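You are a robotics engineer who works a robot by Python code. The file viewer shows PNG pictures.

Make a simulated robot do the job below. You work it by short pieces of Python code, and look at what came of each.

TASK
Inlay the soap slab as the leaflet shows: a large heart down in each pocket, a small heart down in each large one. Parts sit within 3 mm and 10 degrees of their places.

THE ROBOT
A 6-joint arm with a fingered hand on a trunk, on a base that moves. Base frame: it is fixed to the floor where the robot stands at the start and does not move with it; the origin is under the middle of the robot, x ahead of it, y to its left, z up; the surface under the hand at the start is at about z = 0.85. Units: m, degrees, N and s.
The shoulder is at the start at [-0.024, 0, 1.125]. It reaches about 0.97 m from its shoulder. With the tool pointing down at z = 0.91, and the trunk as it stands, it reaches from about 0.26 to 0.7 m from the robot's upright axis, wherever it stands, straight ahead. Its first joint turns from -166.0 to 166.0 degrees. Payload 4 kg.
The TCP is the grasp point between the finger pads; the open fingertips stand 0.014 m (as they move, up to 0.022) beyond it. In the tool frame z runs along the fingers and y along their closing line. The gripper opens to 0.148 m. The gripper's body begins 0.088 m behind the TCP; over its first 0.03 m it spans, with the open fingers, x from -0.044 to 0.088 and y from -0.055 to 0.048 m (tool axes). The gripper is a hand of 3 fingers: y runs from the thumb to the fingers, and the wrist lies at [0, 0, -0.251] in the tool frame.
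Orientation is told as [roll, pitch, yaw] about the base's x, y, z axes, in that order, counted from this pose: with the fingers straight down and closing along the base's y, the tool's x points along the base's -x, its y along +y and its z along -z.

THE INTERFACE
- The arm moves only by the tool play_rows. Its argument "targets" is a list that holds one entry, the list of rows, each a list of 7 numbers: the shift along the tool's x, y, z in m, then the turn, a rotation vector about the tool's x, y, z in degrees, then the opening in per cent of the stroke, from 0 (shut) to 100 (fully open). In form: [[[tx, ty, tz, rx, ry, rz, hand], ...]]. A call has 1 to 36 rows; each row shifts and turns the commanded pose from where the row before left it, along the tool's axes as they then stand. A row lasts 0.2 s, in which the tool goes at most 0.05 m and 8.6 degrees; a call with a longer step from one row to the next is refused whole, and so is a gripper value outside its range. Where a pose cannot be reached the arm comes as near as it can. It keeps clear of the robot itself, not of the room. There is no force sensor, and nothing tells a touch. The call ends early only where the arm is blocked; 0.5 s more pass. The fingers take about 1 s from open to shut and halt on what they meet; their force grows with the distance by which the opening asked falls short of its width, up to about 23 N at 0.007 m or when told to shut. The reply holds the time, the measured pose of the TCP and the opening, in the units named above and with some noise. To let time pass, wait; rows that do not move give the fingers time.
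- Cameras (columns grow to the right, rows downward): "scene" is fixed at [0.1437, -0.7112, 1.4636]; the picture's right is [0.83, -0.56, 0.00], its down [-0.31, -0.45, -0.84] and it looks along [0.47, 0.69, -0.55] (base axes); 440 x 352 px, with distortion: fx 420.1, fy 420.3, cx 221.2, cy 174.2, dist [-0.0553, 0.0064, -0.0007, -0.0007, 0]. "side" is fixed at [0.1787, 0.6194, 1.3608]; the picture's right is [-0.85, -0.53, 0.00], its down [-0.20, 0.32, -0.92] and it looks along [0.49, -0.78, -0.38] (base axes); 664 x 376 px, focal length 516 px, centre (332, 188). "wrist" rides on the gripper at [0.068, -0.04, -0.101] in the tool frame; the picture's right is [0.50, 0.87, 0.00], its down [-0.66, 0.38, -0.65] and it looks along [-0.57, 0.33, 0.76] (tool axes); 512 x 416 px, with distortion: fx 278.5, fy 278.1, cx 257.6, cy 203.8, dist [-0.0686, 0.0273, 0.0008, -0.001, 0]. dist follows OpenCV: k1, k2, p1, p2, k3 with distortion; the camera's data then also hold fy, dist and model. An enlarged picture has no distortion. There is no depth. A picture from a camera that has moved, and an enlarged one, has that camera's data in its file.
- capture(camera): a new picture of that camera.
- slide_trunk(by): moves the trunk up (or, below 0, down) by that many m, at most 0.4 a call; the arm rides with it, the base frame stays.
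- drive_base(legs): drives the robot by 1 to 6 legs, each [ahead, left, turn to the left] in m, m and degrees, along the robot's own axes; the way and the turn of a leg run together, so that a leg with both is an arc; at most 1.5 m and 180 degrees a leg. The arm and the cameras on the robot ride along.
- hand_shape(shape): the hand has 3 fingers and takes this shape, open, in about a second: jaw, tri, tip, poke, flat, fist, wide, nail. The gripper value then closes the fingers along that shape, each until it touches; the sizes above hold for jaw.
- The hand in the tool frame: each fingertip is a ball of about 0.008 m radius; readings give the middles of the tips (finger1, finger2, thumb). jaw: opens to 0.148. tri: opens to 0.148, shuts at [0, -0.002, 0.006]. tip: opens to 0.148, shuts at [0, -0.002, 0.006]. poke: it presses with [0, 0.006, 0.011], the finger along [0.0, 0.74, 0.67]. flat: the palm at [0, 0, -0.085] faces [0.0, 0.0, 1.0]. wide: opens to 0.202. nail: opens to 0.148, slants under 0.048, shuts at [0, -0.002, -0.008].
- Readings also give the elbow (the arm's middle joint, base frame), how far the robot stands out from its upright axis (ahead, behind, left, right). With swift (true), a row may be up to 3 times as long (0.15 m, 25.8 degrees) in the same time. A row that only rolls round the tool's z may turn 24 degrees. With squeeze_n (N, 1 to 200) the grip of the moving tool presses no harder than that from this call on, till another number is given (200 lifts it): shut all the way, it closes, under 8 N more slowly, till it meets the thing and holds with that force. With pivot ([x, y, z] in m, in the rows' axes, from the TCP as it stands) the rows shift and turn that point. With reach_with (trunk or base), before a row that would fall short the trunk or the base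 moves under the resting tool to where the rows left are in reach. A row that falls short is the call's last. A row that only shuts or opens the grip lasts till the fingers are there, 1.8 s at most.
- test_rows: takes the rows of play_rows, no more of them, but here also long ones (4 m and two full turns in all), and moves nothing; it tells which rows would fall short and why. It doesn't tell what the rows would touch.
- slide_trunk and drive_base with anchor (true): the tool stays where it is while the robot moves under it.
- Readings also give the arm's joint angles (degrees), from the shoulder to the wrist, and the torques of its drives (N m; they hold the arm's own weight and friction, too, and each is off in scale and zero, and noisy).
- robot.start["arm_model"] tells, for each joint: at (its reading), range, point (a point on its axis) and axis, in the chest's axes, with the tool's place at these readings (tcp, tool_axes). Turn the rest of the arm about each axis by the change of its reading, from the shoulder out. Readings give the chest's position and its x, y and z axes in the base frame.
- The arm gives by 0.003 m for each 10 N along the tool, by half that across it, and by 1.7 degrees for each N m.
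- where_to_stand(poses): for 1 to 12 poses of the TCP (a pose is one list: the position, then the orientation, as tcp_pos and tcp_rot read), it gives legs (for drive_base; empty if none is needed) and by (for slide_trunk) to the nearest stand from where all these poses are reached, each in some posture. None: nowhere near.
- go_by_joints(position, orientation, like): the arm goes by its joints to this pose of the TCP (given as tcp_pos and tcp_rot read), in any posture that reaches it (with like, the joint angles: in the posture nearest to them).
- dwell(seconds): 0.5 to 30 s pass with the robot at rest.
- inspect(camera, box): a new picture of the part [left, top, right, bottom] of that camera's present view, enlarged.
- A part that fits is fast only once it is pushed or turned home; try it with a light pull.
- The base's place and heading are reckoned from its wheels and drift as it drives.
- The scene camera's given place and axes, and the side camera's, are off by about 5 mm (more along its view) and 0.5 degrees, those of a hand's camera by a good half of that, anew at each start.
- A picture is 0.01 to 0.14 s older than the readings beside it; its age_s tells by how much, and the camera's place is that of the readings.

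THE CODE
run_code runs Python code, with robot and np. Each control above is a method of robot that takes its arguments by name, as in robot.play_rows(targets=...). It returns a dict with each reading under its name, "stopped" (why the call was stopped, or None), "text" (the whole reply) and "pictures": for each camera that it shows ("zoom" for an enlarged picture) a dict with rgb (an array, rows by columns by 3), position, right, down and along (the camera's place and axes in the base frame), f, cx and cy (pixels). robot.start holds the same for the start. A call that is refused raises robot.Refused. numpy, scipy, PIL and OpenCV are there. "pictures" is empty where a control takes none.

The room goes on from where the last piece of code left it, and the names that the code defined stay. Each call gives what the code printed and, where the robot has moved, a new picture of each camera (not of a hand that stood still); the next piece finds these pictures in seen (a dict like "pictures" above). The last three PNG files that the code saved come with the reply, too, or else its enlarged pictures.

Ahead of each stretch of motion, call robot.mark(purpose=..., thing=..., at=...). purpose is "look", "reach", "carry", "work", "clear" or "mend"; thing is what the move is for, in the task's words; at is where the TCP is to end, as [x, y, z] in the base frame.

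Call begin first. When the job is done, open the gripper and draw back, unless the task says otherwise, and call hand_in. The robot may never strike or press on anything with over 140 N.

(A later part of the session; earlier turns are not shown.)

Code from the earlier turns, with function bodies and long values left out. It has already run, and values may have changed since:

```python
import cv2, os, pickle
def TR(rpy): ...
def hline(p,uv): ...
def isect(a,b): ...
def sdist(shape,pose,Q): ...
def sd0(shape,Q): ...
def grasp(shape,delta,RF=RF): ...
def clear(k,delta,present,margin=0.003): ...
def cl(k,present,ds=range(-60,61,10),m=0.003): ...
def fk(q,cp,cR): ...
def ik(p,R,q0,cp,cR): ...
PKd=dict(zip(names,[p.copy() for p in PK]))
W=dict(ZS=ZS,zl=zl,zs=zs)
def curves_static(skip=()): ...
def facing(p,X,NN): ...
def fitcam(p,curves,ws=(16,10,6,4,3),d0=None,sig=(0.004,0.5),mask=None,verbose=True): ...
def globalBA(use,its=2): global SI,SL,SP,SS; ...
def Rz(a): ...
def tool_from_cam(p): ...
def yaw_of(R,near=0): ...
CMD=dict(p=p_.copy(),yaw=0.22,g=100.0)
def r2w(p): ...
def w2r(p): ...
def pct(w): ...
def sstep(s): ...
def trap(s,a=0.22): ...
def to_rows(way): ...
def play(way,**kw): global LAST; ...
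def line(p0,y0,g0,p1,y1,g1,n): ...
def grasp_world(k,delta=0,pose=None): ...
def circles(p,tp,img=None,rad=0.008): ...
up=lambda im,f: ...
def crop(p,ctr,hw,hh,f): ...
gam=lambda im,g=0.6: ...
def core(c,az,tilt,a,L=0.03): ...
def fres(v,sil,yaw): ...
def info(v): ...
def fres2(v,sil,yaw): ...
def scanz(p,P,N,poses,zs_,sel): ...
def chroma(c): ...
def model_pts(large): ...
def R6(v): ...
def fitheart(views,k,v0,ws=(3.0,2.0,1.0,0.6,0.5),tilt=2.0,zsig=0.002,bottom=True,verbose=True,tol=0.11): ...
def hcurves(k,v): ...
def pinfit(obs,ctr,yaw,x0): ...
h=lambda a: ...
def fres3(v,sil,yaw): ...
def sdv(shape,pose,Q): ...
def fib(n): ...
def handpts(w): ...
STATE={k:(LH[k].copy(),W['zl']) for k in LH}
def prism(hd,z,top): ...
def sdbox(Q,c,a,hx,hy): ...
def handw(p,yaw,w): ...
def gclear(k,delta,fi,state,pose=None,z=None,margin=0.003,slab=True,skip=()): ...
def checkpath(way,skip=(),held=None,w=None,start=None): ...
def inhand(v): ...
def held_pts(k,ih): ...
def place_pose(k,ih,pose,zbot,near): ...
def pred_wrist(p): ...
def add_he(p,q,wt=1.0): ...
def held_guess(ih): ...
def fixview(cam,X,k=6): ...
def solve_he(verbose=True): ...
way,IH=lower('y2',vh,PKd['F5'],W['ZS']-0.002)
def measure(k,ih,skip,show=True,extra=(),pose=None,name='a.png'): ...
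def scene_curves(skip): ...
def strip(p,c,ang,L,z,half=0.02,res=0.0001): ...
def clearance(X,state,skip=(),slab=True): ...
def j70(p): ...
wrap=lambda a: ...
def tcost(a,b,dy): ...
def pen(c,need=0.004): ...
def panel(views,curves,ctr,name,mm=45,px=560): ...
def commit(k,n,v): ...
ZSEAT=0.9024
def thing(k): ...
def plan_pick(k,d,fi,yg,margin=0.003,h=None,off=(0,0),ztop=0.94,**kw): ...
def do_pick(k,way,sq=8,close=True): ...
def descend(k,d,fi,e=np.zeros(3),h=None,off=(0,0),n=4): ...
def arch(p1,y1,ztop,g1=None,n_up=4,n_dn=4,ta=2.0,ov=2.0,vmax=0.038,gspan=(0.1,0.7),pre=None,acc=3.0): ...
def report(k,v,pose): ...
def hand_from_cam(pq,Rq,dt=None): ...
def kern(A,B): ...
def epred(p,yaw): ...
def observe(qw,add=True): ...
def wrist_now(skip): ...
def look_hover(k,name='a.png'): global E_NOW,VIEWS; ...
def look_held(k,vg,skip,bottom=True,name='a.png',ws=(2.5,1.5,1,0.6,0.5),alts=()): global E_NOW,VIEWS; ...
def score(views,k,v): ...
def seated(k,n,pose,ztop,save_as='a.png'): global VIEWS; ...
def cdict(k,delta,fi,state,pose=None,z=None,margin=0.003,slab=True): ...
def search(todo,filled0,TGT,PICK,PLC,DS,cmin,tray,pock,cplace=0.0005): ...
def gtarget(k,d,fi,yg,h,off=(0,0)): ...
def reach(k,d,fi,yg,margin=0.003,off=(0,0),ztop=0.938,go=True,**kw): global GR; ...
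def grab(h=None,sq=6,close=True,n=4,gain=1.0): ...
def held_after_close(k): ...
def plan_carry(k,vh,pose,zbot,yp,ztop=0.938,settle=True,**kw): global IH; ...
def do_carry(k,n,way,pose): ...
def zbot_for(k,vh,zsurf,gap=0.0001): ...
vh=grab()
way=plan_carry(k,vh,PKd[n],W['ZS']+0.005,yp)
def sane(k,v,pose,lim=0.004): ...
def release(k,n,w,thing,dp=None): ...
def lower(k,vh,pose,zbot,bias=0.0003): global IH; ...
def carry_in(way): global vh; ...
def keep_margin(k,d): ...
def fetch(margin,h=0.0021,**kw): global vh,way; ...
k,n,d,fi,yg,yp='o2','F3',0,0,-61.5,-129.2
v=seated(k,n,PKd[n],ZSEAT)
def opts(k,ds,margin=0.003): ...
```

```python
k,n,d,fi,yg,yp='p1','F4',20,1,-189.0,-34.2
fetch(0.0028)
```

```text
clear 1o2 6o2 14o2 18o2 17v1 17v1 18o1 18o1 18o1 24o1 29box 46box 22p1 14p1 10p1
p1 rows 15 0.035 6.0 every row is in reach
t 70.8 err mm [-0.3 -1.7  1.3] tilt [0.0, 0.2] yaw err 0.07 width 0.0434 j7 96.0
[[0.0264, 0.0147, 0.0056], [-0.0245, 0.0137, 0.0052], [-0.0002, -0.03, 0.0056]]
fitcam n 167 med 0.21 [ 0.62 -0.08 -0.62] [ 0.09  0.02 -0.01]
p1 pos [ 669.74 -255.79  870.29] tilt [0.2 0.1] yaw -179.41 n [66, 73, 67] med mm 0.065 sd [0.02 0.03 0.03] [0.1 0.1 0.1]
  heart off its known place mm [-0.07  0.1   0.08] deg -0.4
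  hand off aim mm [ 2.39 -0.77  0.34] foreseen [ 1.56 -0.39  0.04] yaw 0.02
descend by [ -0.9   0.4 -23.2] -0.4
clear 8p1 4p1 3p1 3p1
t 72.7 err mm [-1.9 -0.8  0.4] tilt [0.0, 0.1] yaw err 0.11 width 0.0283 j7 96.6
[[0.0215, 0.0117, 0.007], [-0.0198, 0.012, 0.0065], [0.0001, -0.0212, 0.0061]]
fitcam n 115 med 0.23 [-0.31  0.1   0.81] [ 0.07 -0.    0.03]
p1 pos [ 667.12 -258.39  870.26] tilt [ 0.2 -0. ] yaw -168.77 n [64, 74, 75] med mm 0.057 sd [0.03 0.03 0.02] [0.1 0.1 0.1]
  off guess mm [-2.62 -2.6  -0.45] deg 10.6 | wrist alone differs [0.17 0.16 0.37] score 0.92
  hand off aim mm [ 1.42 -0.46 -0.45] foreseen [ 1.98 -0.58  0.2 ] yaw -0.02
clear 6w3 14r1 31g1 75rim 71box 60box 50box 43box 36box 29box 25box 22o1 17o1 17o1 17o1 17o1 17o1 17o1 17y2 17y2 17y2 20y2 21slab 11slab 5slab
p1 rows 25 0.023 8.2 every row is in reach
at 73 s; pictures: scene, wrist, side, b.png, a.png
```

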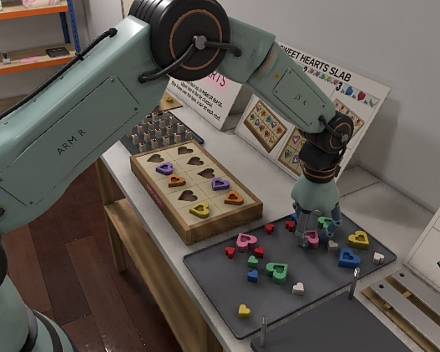

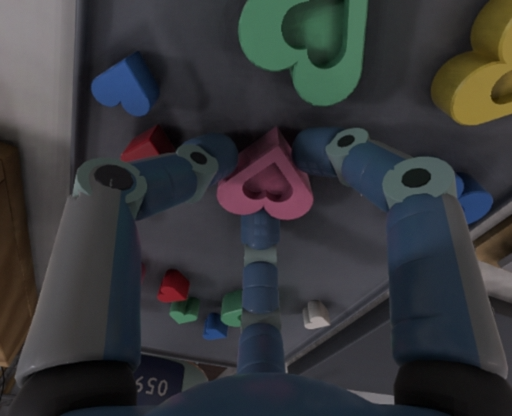

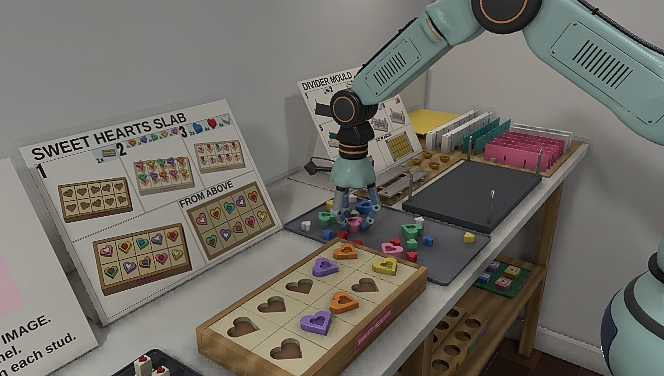

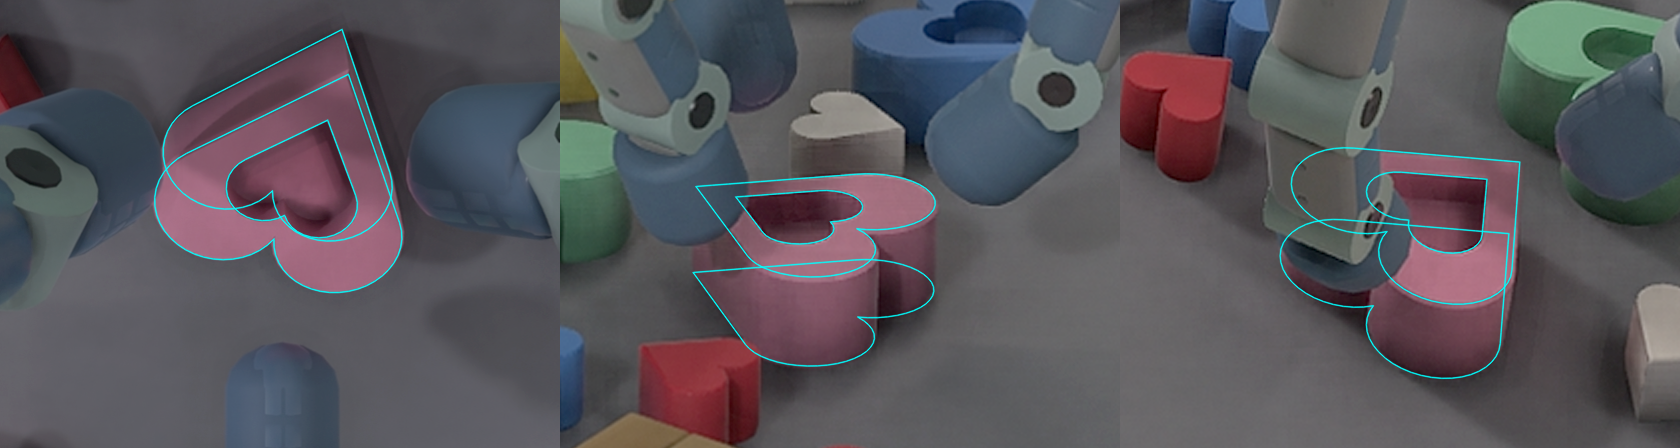

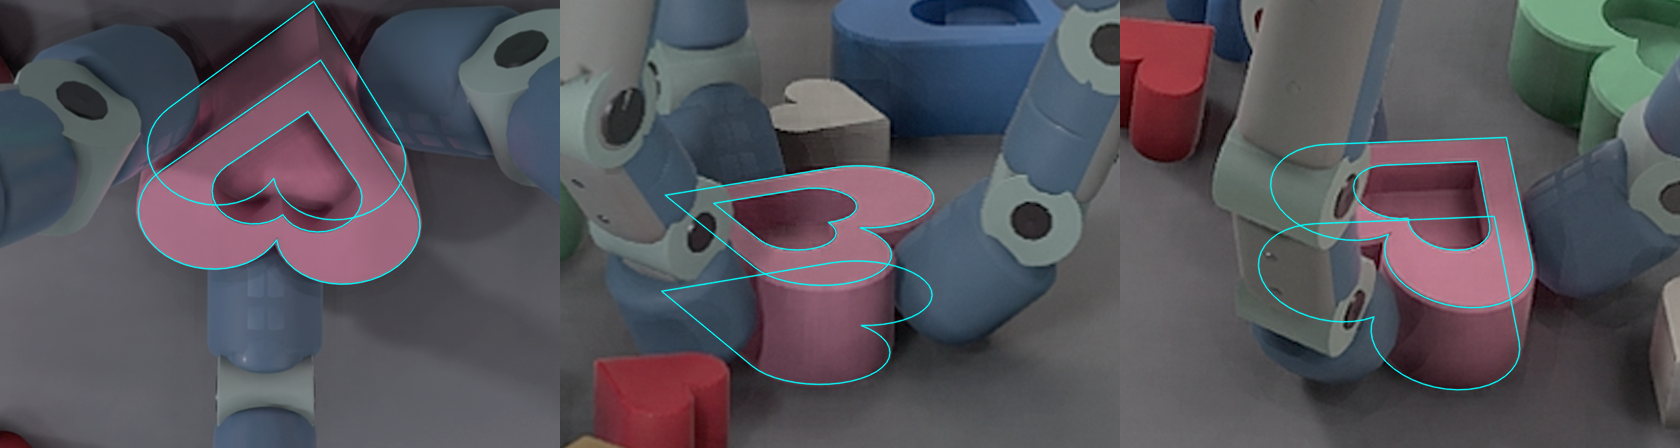

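```python
way=plan_carry(k,vh,PKd[n],W['ZS']+0.005,yp,settle=False)
carry_in(way)
```

```text
clear 6w3 14r1 31g1 75rim 72box 62box 53box 46box 39box 32box 26box 25box 18o1 17o1 17o1 17o1 17o1 17o1 17o1 17y2 17y2 17y2 19y2 21y2 11slab 5slab
p1 rows 26 0.023 8.1 every row is in reach
t 78.4 err mm [-0.3  0.1 -1.1] tilt [-0.1, 0.0] yaw err 0.27 width 0.0286 j7 -35.8
[[0.0202, 0.0121, 0.0052], [-0.0189, 0.0125, 0.0062], [-0.0002, -0.02, 0.005]]
fitcam n 145 med 0.14 [-0.24 -0.59  0.32] [-0.03  0.19 -0.22]
p1 pos [518.09 -17.92 915.35] tilt [-0.2 -0.2] yaw -2.71 n [74, 43, 47] med mm 0.047 sd [0.03 0.02 0.03] [0.1 0.1 0.1]
  off guess mm [-0.13 -0.    0.49] deg 1.5 | wrist alone differs [ 0.46  0.17 -0.6 ] score 0.79
  hand off aim mm [-0.12  1.3  -1.18] foreseen [ 0.08  1.17 -0.59] yaw 0.29
  vs target: bottom centre off mm [-0.07 -0.19] yaw 1.51 bottom z 897.93
insertion mm 0.67
correction mm [-0.33  0.09 -5.53] deg -1.52 tangential 0.22
t 79.3 err mm [-1.   0.3 -0.1] tilt [0.0, 0.1] yaw err 0.08 width 0.0292 j7 -34.1
[[0.0202, 0.0121, 0.0052], [-0.0179, 0.0126, 0.0053], [-0.0002, -0.02, 0.005]]
fitcam n 134 med 0.19 [0.24 0.78 0.07] [ 0.11 -0.    0.02]
p1 pos [518.55 -17.94 910.24] tilt [-0.2  0. ] yaw -4.25 n [66, 32, 36] med mm 0.048 sd [0.03 0.03 0.03] [0.1 0.1 0.1]
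  off guess mm [0.67 0.1  0.42] deg -0.0 | wrist alone differs [-0.24  0.02  0.31] score 0.83
  hand off aim mm [ 0.45  1.46 -0.46] foreseen [ 0.02  1.2  -0.78] yaw -0.02
  vs target: bottom centre off mm [ 0.33 -0.02] yaw -0.03 bottom z 892.84
  radial, tangential residual 0.32 -0.11
at 79 s; pictures: scene, wrist, side, b.png, a.png
```

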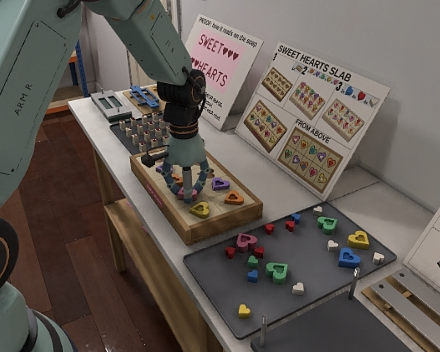

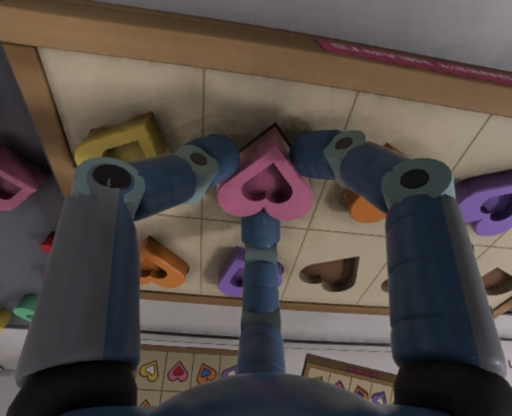

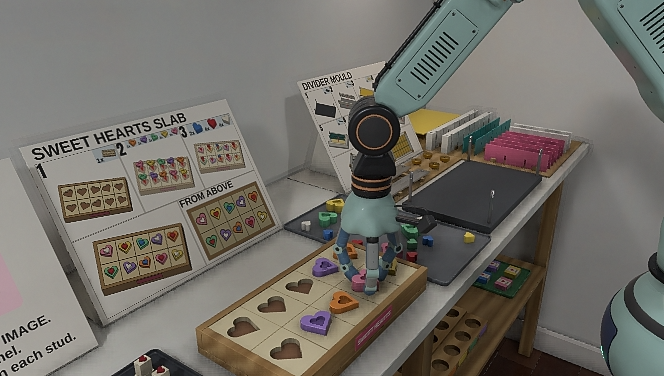

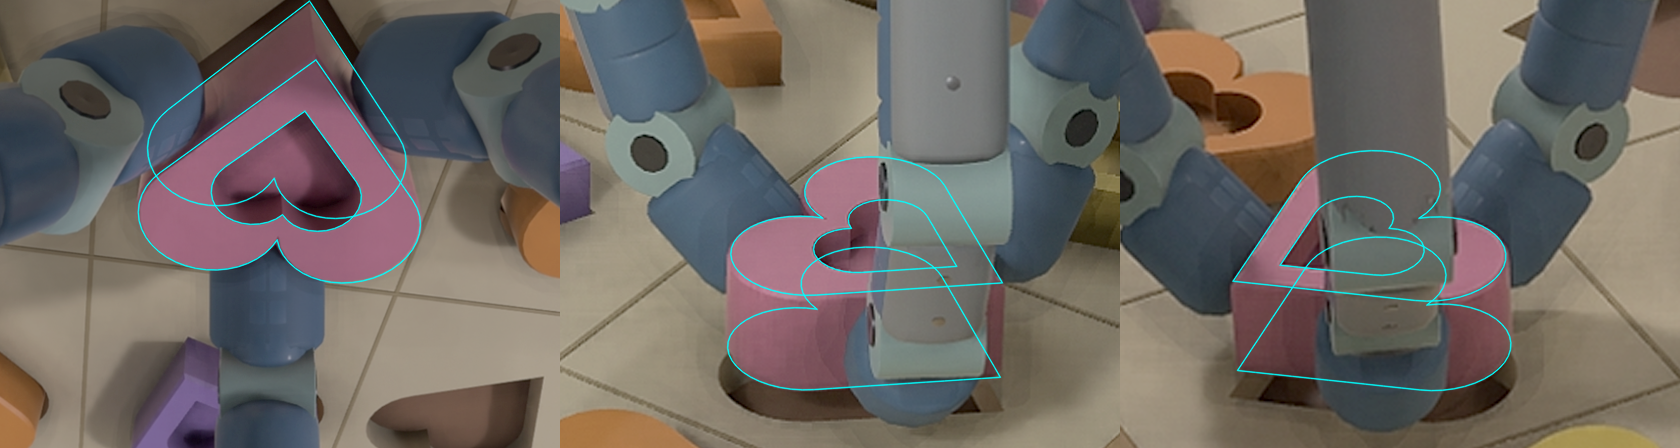

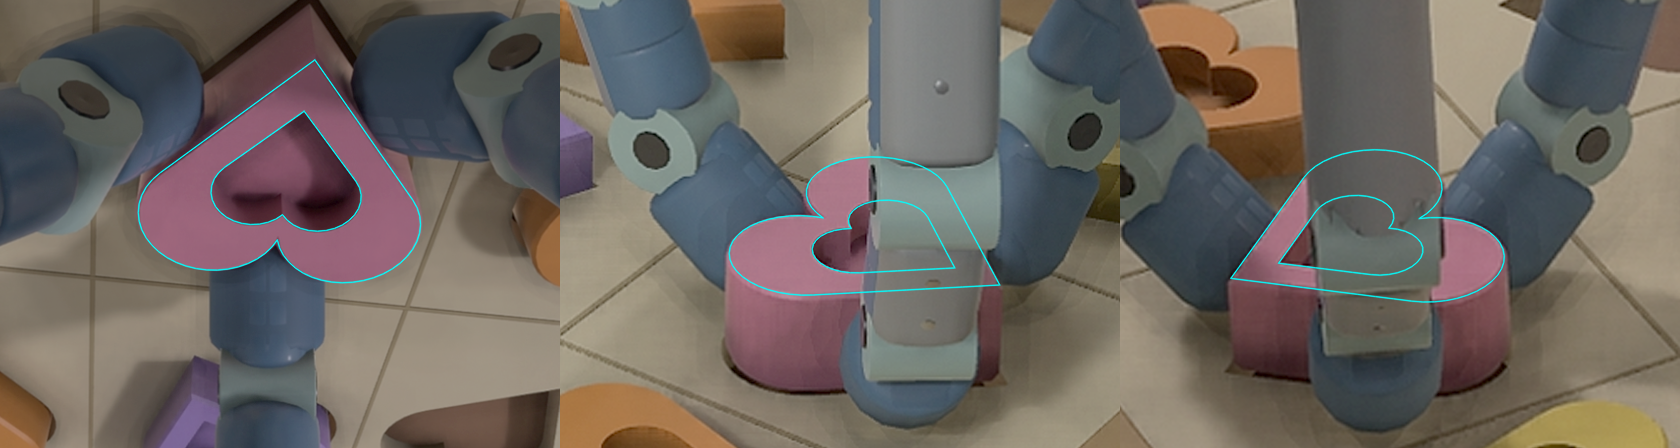

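```python
release(k,n,0.038,thing(k),dp=[0,0,-0.0010])
v=seated(k,n,PKd[n],ZSEAT); commit(k,n,v)
def carry_in(way):
    global vh
    vh=do_carry(k,n,way,PKd[n]); os.replace('a.png','b.png')
    if sane(k,vh,PKd[n]): vh=lower(k,vh,PKd[n],W['ZS']-0.0011)
opts('g2',(0,5)); opts('g1',(-10,-5,0)); opts('y1',(-40,-20,-10,-5,0,5),0.0025); opts('p2',(-30,-25,-20,-15),0.002)
```

```text
t 80.8 err mm [-1.   0.2 -1.7] tilt [0.0, 0.1] yaw err 0.08 width 0.0391 j7 -34.1
[[0.0222, 0.0141, 0.0061], [-0.0234, 0.0145, 0.0057], [0.0001, -0.0268, 0.0053]]
fitcam n 153 med 0.13 [-0.17 -0.07  0.55] [-0.02  0.1  -0.03]
p1 pos [518.26 -18.29 902.47] tilt [0.2 0.4] yaw -3.24 n [65, 34, 35] med mm 0.052 sd [0.03 0.03 0.03] [0.2 0.1 0.1]
  off place mm [ 0.05 -0.31  0.07] deg 1.0 score 0.87
g2 0 31.9 [[(0.2, 'b2'), (7.7, 'w2')], [(0.2, 'b2'), (4.1, 'w2')], [(4.1, 'w2'), (4.5, 'b2')]]
g2 5 32.8 [[(2.4, 'b2'), (9.8, 'w2')], [(2.4, 'b2'), (7.4, 'w2')], [(5.3, 'b2'), (7.4, 'w2')]]
g1 -10 34.1 [[(9.2, 'y1'), (9.8, 'w1')], [(5.7, 'y1'), (10.3, 'w1')], [(5.7, 'y1'), (9.8, 'w1')]]
g1 -5 32.8 [[(6.7, 'w1'), (10.6, 'y1')], [(6.6, 'y1'), (7.3, 'w1')], [(6.6, 'y1'), (6.7, 'w1')]]
g1 0 31.9 [[(3.7, 'w1'), (12.6, 'y1')], [(4.9, 'w1'), (8.6, 'y1')], [(3.7, 'w1'), (8.6, 'y1')]]
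y1 -40 44.2 [[(3.8, 'blue'), (4.0, 'w3')], [(1.3, 'w3'), (1.9, 'blue')], [(1.3, 'w3'), (1.9, 'blue')]]
y1 -20 37.2 [[(-1.3, 'blue'), (5.8, 'rim')], [(-4.1, 'blue'), (6.3, 'rim')], [(-4.1, 'blue'), (5.8, 'rim')]]
y1 -10 34.1 [[(0.1, 'blue'), (3.0, 'rim')], [(-3.2, 'blue'), (3.6, 'rim')], [(-3.2, 'blue'), (3.0, 'rim')]]
y1 -5 32.8 [[(1.6, 'rim'), (2.5, 'blue')], [(-1.0, 'blue'), (2.4, 'rim')], [(-1.0, 'blue'), (1.6, 'rim')]]
y1 0 31.9 [[(0.8, 'rim'), (5.5, 'blue')], [(0.9, 'rim'), (2.1, 'blue')], [(0.8, 'rim'), (2.1, 'blue')]]
y1 5 32.8 [[(0.5, 'rim'), (7.8, 'blue')], [(0.1, 'rim'), (5.0, 'blue')], [(0.5, 'rim'), (5.0, 'blue')]]
p2 -30 40.7 [[(-1.5, 'rim'), (-0.3, 'gs')], [(-1.6, 'rim'), (-0.3, 'gs')], [(-1.5, 'rim'), (2.1, 'gs')]]
p2 -25 38.9 [[(-1.0, 'rim'), (-0.7, 'gs')], [(-1.4, 'rim'), (-0.7, 'gs')], [(-1.0, 'rim'), (1.7, 'gs')]]
p2 -20 37.2 [[(-0.7, 'gs'), (-0.6, 'rim')], [(-0.9, 'rim'), (-0.7, 'gs')], [(-0.6, 'rim'), (0.2, 'r4')]]
p2 -15 35.6 [[(-1.9, 'r4'), (-0.8, 'gs')], [(-1.9, 'r4'), (-0.8, 'gs')], [(-1.5, 'r4'), (0.6, 'rim')]]
at 81 s; pictures: scene, wrist, side, a.png
```

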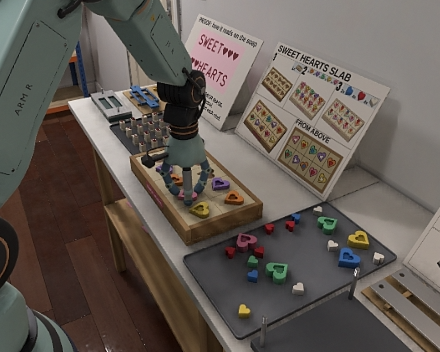

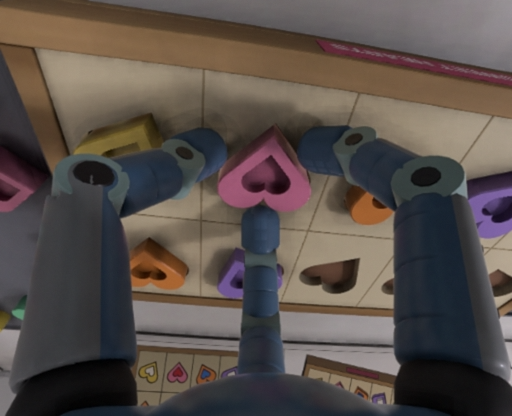

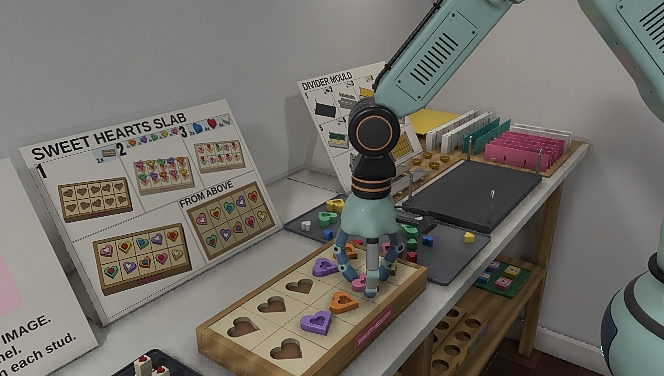

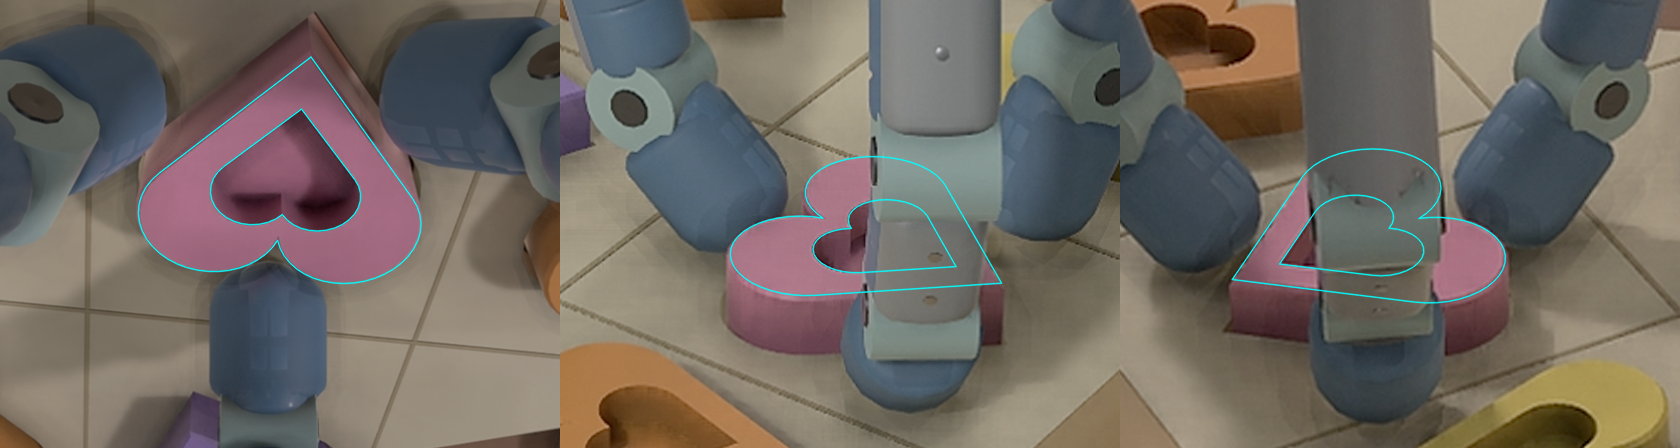

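```python
k,n,d,fi,yg,yp='g2','B3',0,2,-91.8,60.7
fetch(keep_margin(k,d),h=0.0018)
```

```text
clear 1p1 5p1 13p1 17p1 17y2 17y2 18y2 26box 40box 61box 82rim 23g2 14g2 11g2
g2 rows 14 0.032 7.5 every row is in reach
t 83.9 err mm [-1.4 -2.4 -1.1] tilt [-0.2, -0.2] yaw err 0.25 width 0.0391 j7 -7.7
[[0.0243, 0.0131, 0.006], [-0.0234, 0.0145, 0.0057], [0.0001, -0.0268, 0.0053]]
fitcam n 108 med 0.2 [0.01 0.26 0.55] [-0.03 -0.15 -0.36]
g2 pos [ 546.6  -293.58  870.23] tilt [0.1 0.2] yaw 177.76 n [81, 71, 84] med mm 0.07 sd [0.02 0.03 0.03] [0.1 0.1 0.1]
  heart off its known place mm [0.02 0.02 0.02] deg -0.5
  hand off aim mm [ 1.04 -1.8  -0.81] foreseen [ 1.08 -1.09 -0.6 ] yaw 0.17
descend by [  0.1   0.7 -23. ] -0.5
clear 8g2 4g2 3g2 3g2
t 85.9 err mm [-1.1 -1.6 -0.6] tilt [-0.2, -0.1] yaw err 0.24 width 0.0286 j7 -7.2
[[0.0194, 0.0107, 0.0059], [-0.0188, 0.0116, 0.0063], [0.0004, -0.0216, 0.0061]]
fitcam n 92 med 0.23 [-0.56 -0.22 -0.19] [-0.05 -0.1  -0.34]
g2 pos [ 546.41 -293.36  870.24] tilt [0.1 0.1] yaw 177.04 n [79, 71, 88] med mm 0.079 sd [0.02 0.03 0.03] [0.1 0.1 0.1]
  off guess mm [-0.19  0.21 -0.47] deg -0.7 | wrist alone differs [ 0.31 -0.59 -1.  ] score 0.81
  hand off aim mm [ 0.25 -1.45 -0.58] foreseen [ 1.07 -1.24 -0.64] yaw 0.19
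clear 7b2 14b2 32gs 86rim 95rim 81box 66box 53box 42box 33box 25box 20o1 16o1 16o1 16o1 16o1 16v1 16v1 16v1 16v1 16v1 16v1 15v1 10slab 4slab
g2 rows 25 0.023 8.0 every row is in reach
at 86 s; pictures: scene, wrist, side, b.png, a.png
```

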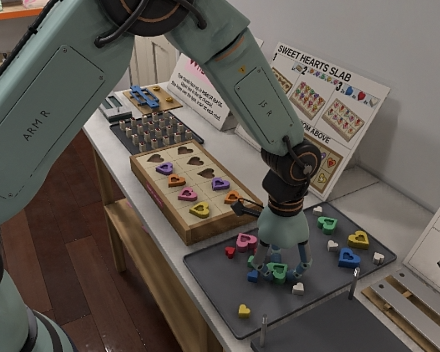

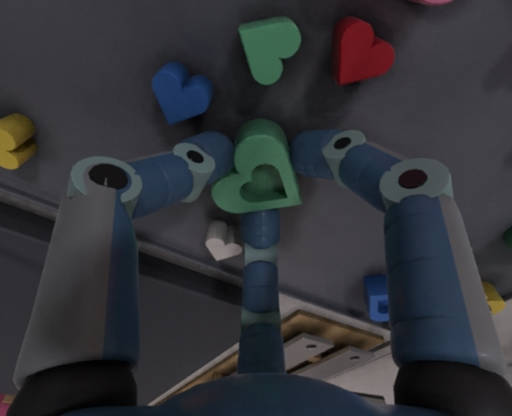

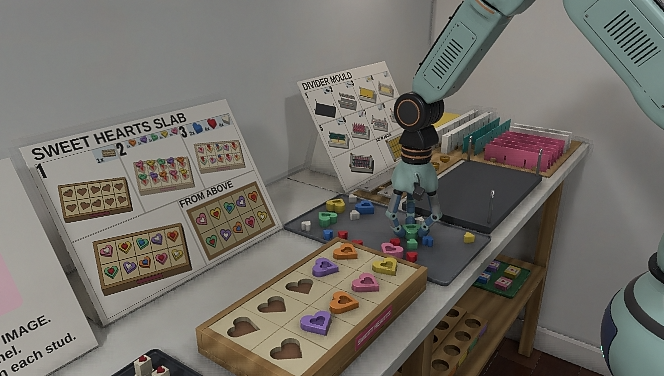

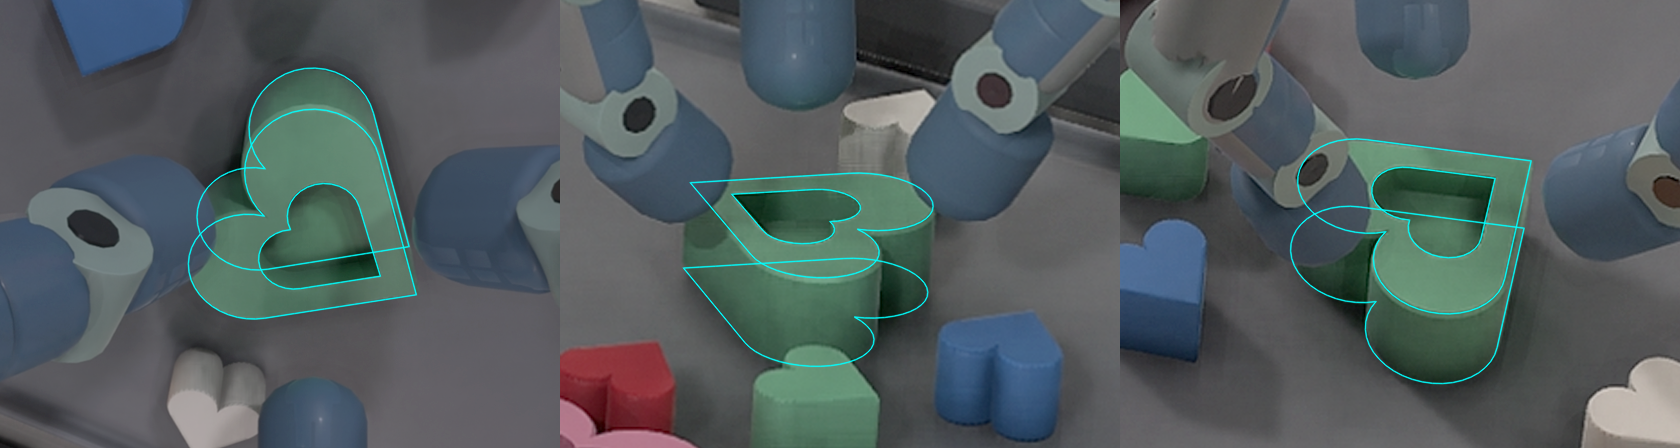

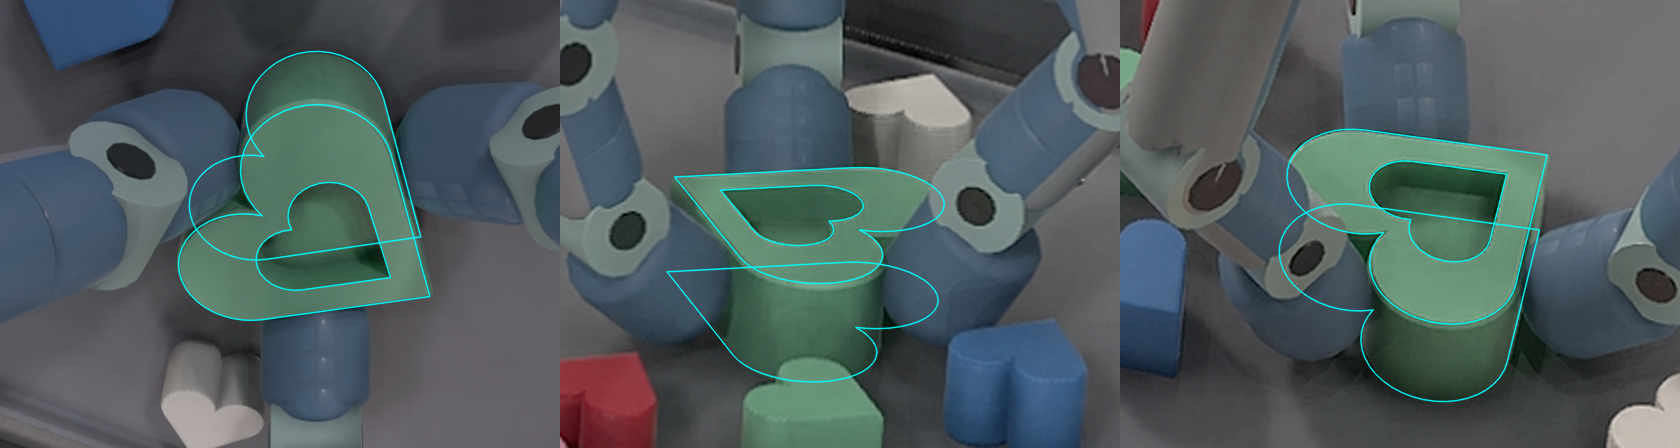

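```python
carry_in(way)
```

```text
t 91.5 err mm [-2.8 -0.2 -1.2] tilt [0.0, -0.1] yaw err 0.23 width 0.0317 j7 -121.8
[[0.0188, 0.0104, 0.0051], [-0.0195, 0.0101, 0.0054], [-0.0004, -0.0222, 0.0052]]
fitcam n 168 med 0.16 [ 2.29 -1.85  1.22] [-0.18 -0.01 -0.23]
g2 pos [605.63  35.84 913.93] tilt [-0.8  1.5] yaw -29.27 n [75, 68, 79] med mm 0.054 sd [0.02 0.03 0.02] [0.1 0.1 0.1]
  off guess mm [-0.69 -0.89 -0.95] deg -0.0 | wrist alone differs [ 0.02  0.44 -0.69] score 0.76
  hand off aim mm [-0.8   1.68 -1.54] foreseen [1.44 2.02 0.35] yaw 0.17
  vs target: bottom centre off mm [-1.15 -1.08] yaw -0.02 bottom z 896.65
correction mm [ 0.88  0.94 -5.28] deg 0.03 tangential 0.44
t 92.4 err mm [-1.3  0.7 -1.1] tilt [0.1, -0.1] yaw err 0.19 width 0.0311 j7 -121.7
[[0.0188, 0.0104, 0.0051], [-0.0195, 0.0101, 0.0054], [-0.0004, -0.0222, 0.0052]]
fitcam n 158 med 0.16 [ 1.16 -0.42  0.42] [-0.19 -0.03 -0.17]
g2 pos [606.45  37.17 909.16] tilt [-0.2  0.3] yaw -28.82 n [72, 63, 69] med mm 0.071 sd [0.02 0.03 0.02] [0.1 0.1 0.2]
  off guess mm [-0.07  0.39  0.51] deg 0.4 | wrist alone differs [-0.05 -0.04  0.03] score 0.76
  hand off aim mm [-0.65  2.13 -0.84] foreseen [ 0.43  1.87 -0.5 ] yaw 0.11
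  vs target: bottom centre off mm [-0.02  0.4 ] yaw 0.43 bottom z 891.78
  radial, tangential residual 0.32 0.39
at 92 s; pictures: scene, wrist, side, b.png, a.png
```

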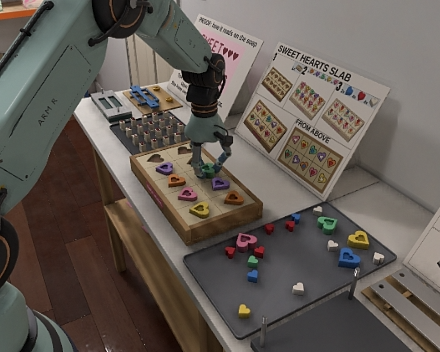

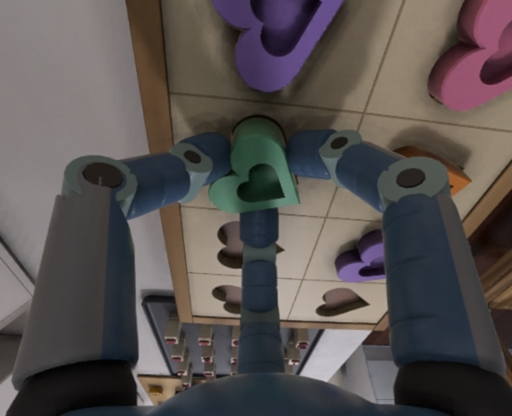

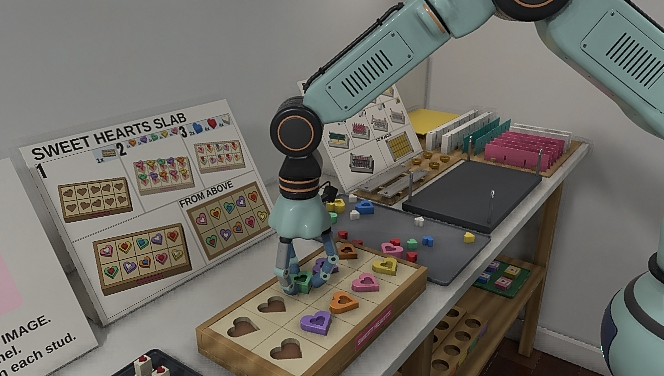

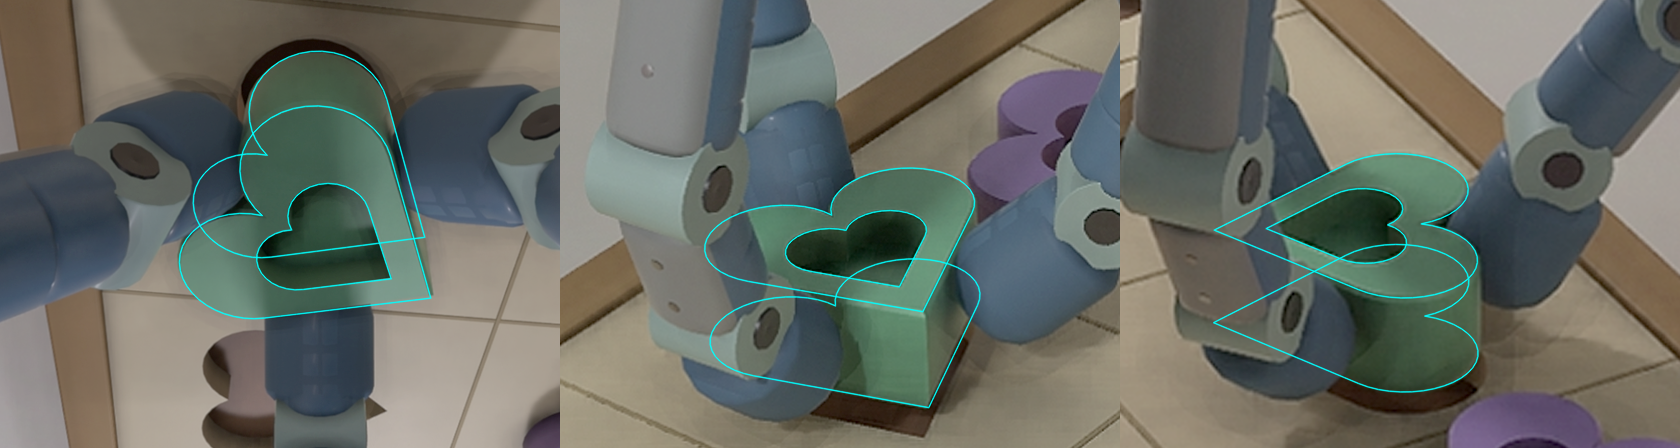

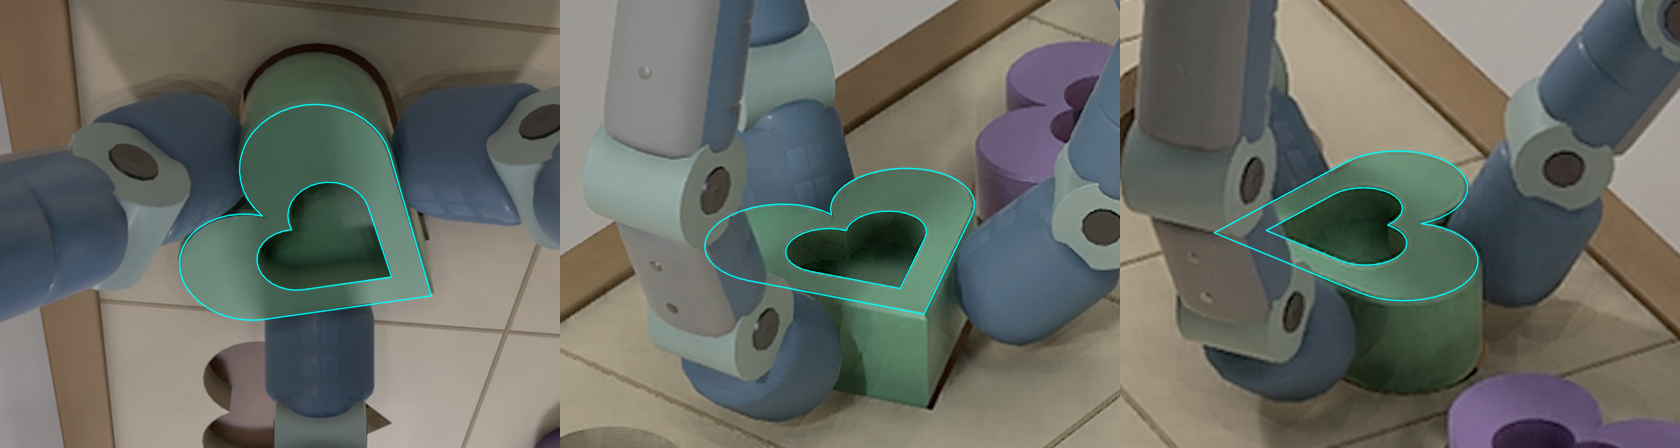

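```python
def finish_large():
    release(k,n,0.038,thing(k))
    v=seated(k,n,PKd[n],ZSEAT,'c.png'); commit(k,n,v)
    ok=abs(v[2]-ZSEAT)<0.0006 and np.degrees(np.linalg.norm(v[3:5]))<1.5
    if not ok: print('NOT SEATED')
    return ok
if finish_large():
    k,n,d,fi,yg,yp='g1','F1',0,0,16.5,-154.2
    fetch(keep_margin(k,d),h=0.0018)
```

```text
t 93.5 err mm [-1.3  0.7 -1. ] tilt [0.0, -0.1] yaw err 0.19 width 0.0378 j7 -121.7
[[0.0236, 0.013, 0.006], [-0.0226, 0.0127, 0.0061], [0.0, -0.0258, 0.006]]
fitcam n 174 med 0.15 [ 0.67 -0.21  0.3 ] [-0.15 -0.06 -0.18]
g2 pos [606.86  36.83 902.45] tilt [0.1 0.3] yaw -28.81 n [70, 62, 65] med mm 0.056 sd [0.02 0.03 0.02] [0.1 0.1 0.2]
  off place mm [0.52 0.15 0.05] deg 0.4 score 0.67
clear 2g2 6g2 13g2 17v1 17v1 19v1 22o1 25box 30box 51box 54rim 23g1 14g1 10g1
g1 rows 14 0.037 5.2 every row is in reach
t 97.0 err mm [-1.6  0.2 -0.8] tilt [-0.1, 0.0] yaw err 0.37 width 0.0392 j7 -108.7
[[0.0236, 0.013, 0.006], [-0.0226, 0.0127, 0.0061], [0.0003, -0.0266, 0.0055]]
fitcam n 85 med 0.26 [ 0.19 -0.15  0.6 ] [ 0.09  0.04 -0.29]
g1 pos [ 730.75 -246.57  870.26] tilt [0.  0.2] yaw 166.68 n [69, 85, 72] med mm 0.062 sd [0.03 0.03 0.03] [0.1 0.1 0.2]
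  heart off its known place mm [ 0.02 -0.01  0.05] deg 0.2
  hand off aim mm [ 1.85  0.48 -0.77] foreseen [ 1.95  0.22 -0.09] yaw 0.25
descend by [  0.1  -0.2 -22.5] 0.2
clear 8g1 4g1 3g1 3g1
t 99.0 err mm [-0.5 -0.3 -1.3] tilt [-0.1, 0.0] yaw err 0.22 width 0.0296 j7 -108.8
[[0.0196, 0.011, 0.0047], [-0.0187, 0.0109, 0.0056], [-0.0002, -0.0218, 0.0058]]
fitcam n 64 med 0.44 [-1.11 -0.8   0.6 ] [ 0.11 -0.16 -0.21]
g1 pos [ 731.59 -247.57  870.51] tilt [0.6 0.2] yaw 168.29 n [71, 80, 76] med mm 0.077 sd [0.03 0.03 0.03] [0.1 0.1 0.2]
  off guess mm [ 0.84 -1.   -0.2 ] deg 1.6 | wrist alone differs [-0.24 -0.2   0.53] score 0.8
  hand off aim mm [ 2.7  -0.93 -1.64] foreseen [ 1.89  0.38 -0.51] yaw 0.06
clear 5w1 14w1 31w1 67rim 64rim 59box 46box 38box 29box 24box 24box 23o1 17v1 16v1 16v1 16v1 16g2 16g2 16g2 16g2 16v2 16v2 16v2 16v2 19v2 9slab 3slab
g1 rows 27 0.023 8.1 every row is in reach
at 99 s; pictures: scene, wrist, side, c.png, b.png, a.png
```

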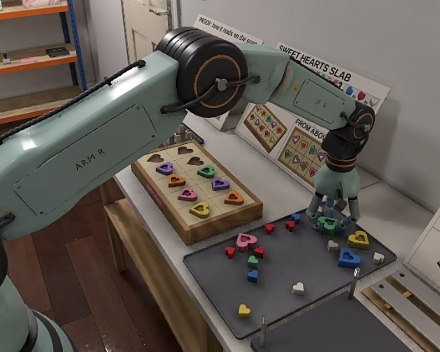

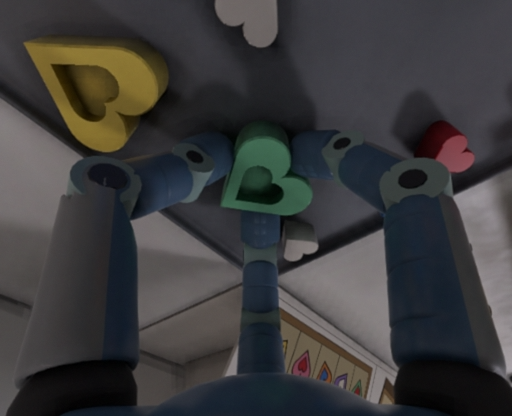

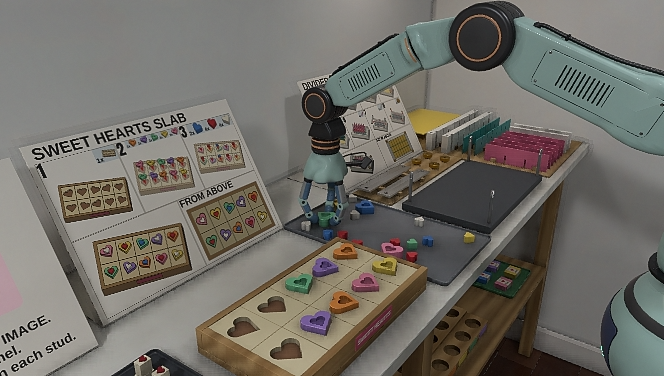

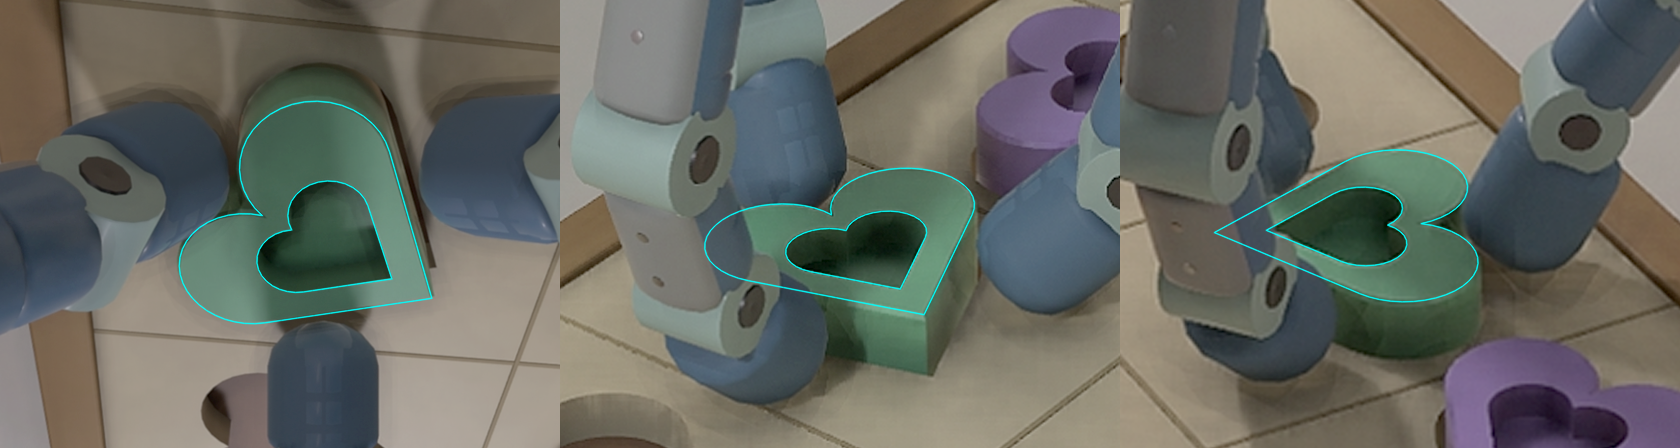

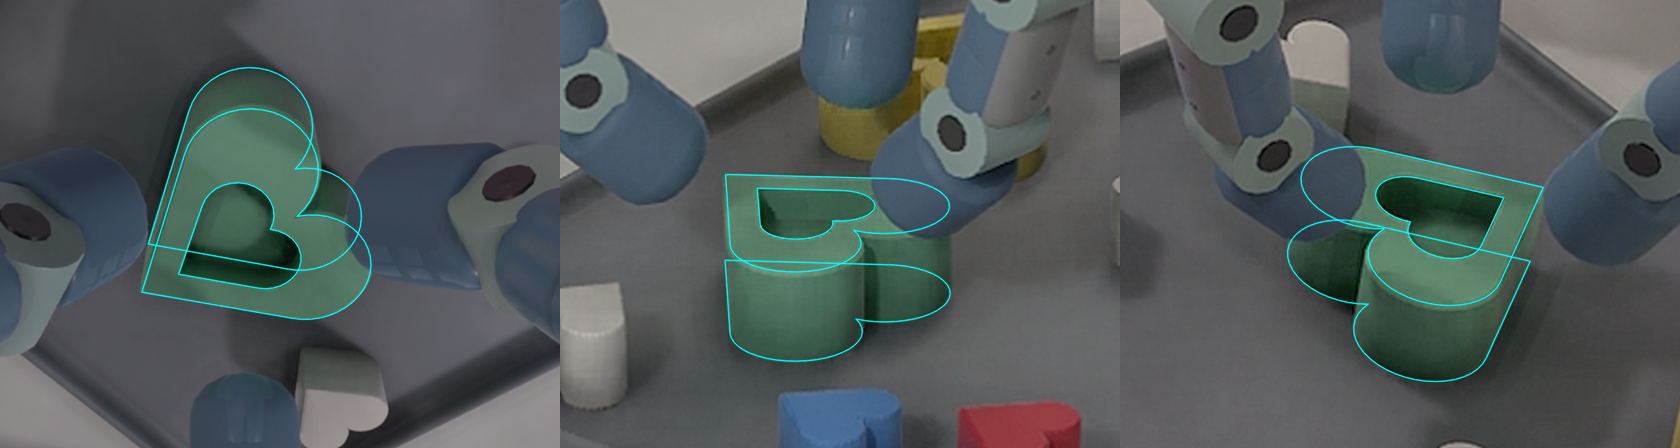

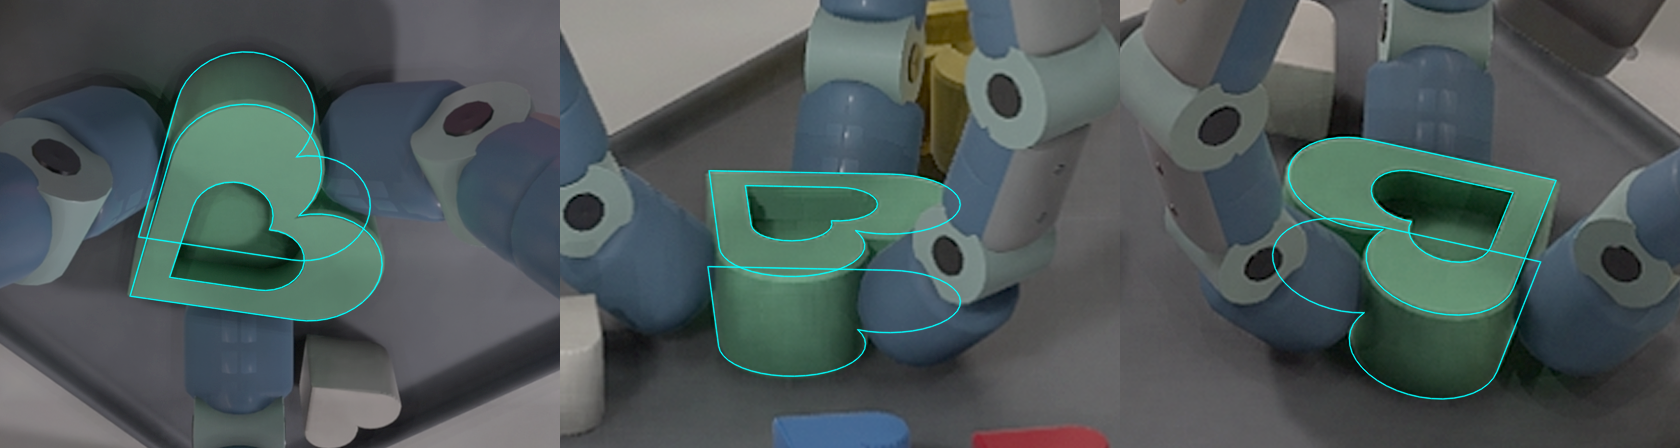

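```python
carry_in(way)
```

```text
t 104.7 err mm [-1.2  0.  -0. ] tilt [0.0, 0.1] yaw err 0.43 width 0.0308 j7 111.5
[[0.0196, 0.011, 0.0047], [-0.0187, 0.0109, 0.0056], [0.0002, -0.0205, 0.0052]]
fitcam n 153 med 0.17 [-1.51  0.07  0.45] [ 0.22  0.31 -0.26]
g1 pos [531.9  175.33 914.59] tilt [0.6 0.9] yaw -3.75 n [72, 53, 47] med mm 0.08 sd [0.03 0.03 0.03] [0.1 0.2 0.2]
  off guess mm [-0.44  0.15 -0.32] deg 0.5 | wrist alone differs [-0.24 -0.18 -0.31] score 0.87
  hand off aim mm [-0.14  2.74 -0.08] foreseen [0.52 2.2  0.51] yaw 0.4
  vs target: bottom centre off mm [-0.8   0.43] yaw 0.47 bottom z 897.3
correction mm [ 0.36 -0.41 -5.93] deg -0.48 tangential -0.84
t 105.6 err mm [-2.1 -0.6  0.2] tilt [0.1, 0.3] yaw err 0.41 width 0.0307 j7 112.0
[[0.0196, 0.011, 0.0047], [-0.0187, 0.0109, 0.0056], [0.0002, -0.0205, 0.0052]]
fitcam n 132 med 0.2 [-1.39  0.87  0.99] [ 0.27  0.32 -0.29]
g1 pos [531.41 174.58 908.49] tilt [0.5 0.6] yaw -4.42 n [65, 41, 39] med mm 0.071 sd [0.03 0.03 0.03] [0.1 0.2 0.2]
  off guess mm [-0.85 -0.28 -0.17] deg -0.2 | wrist alone differs [0.05 0.12 0.28] score 0.75
  hand off aim mm [-0.96  2.3  -0.4 ] foreseen [0.11 2.53 0.15] yaw 0.43
  vs target: bottom centre off mm [-1.2  -0.25] yaw -0.2 bottom z 891.17
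  radial, tangential residual -1.04 0.36
at 106 s; pictures: scene, wrist, side, b.png, a.png
```

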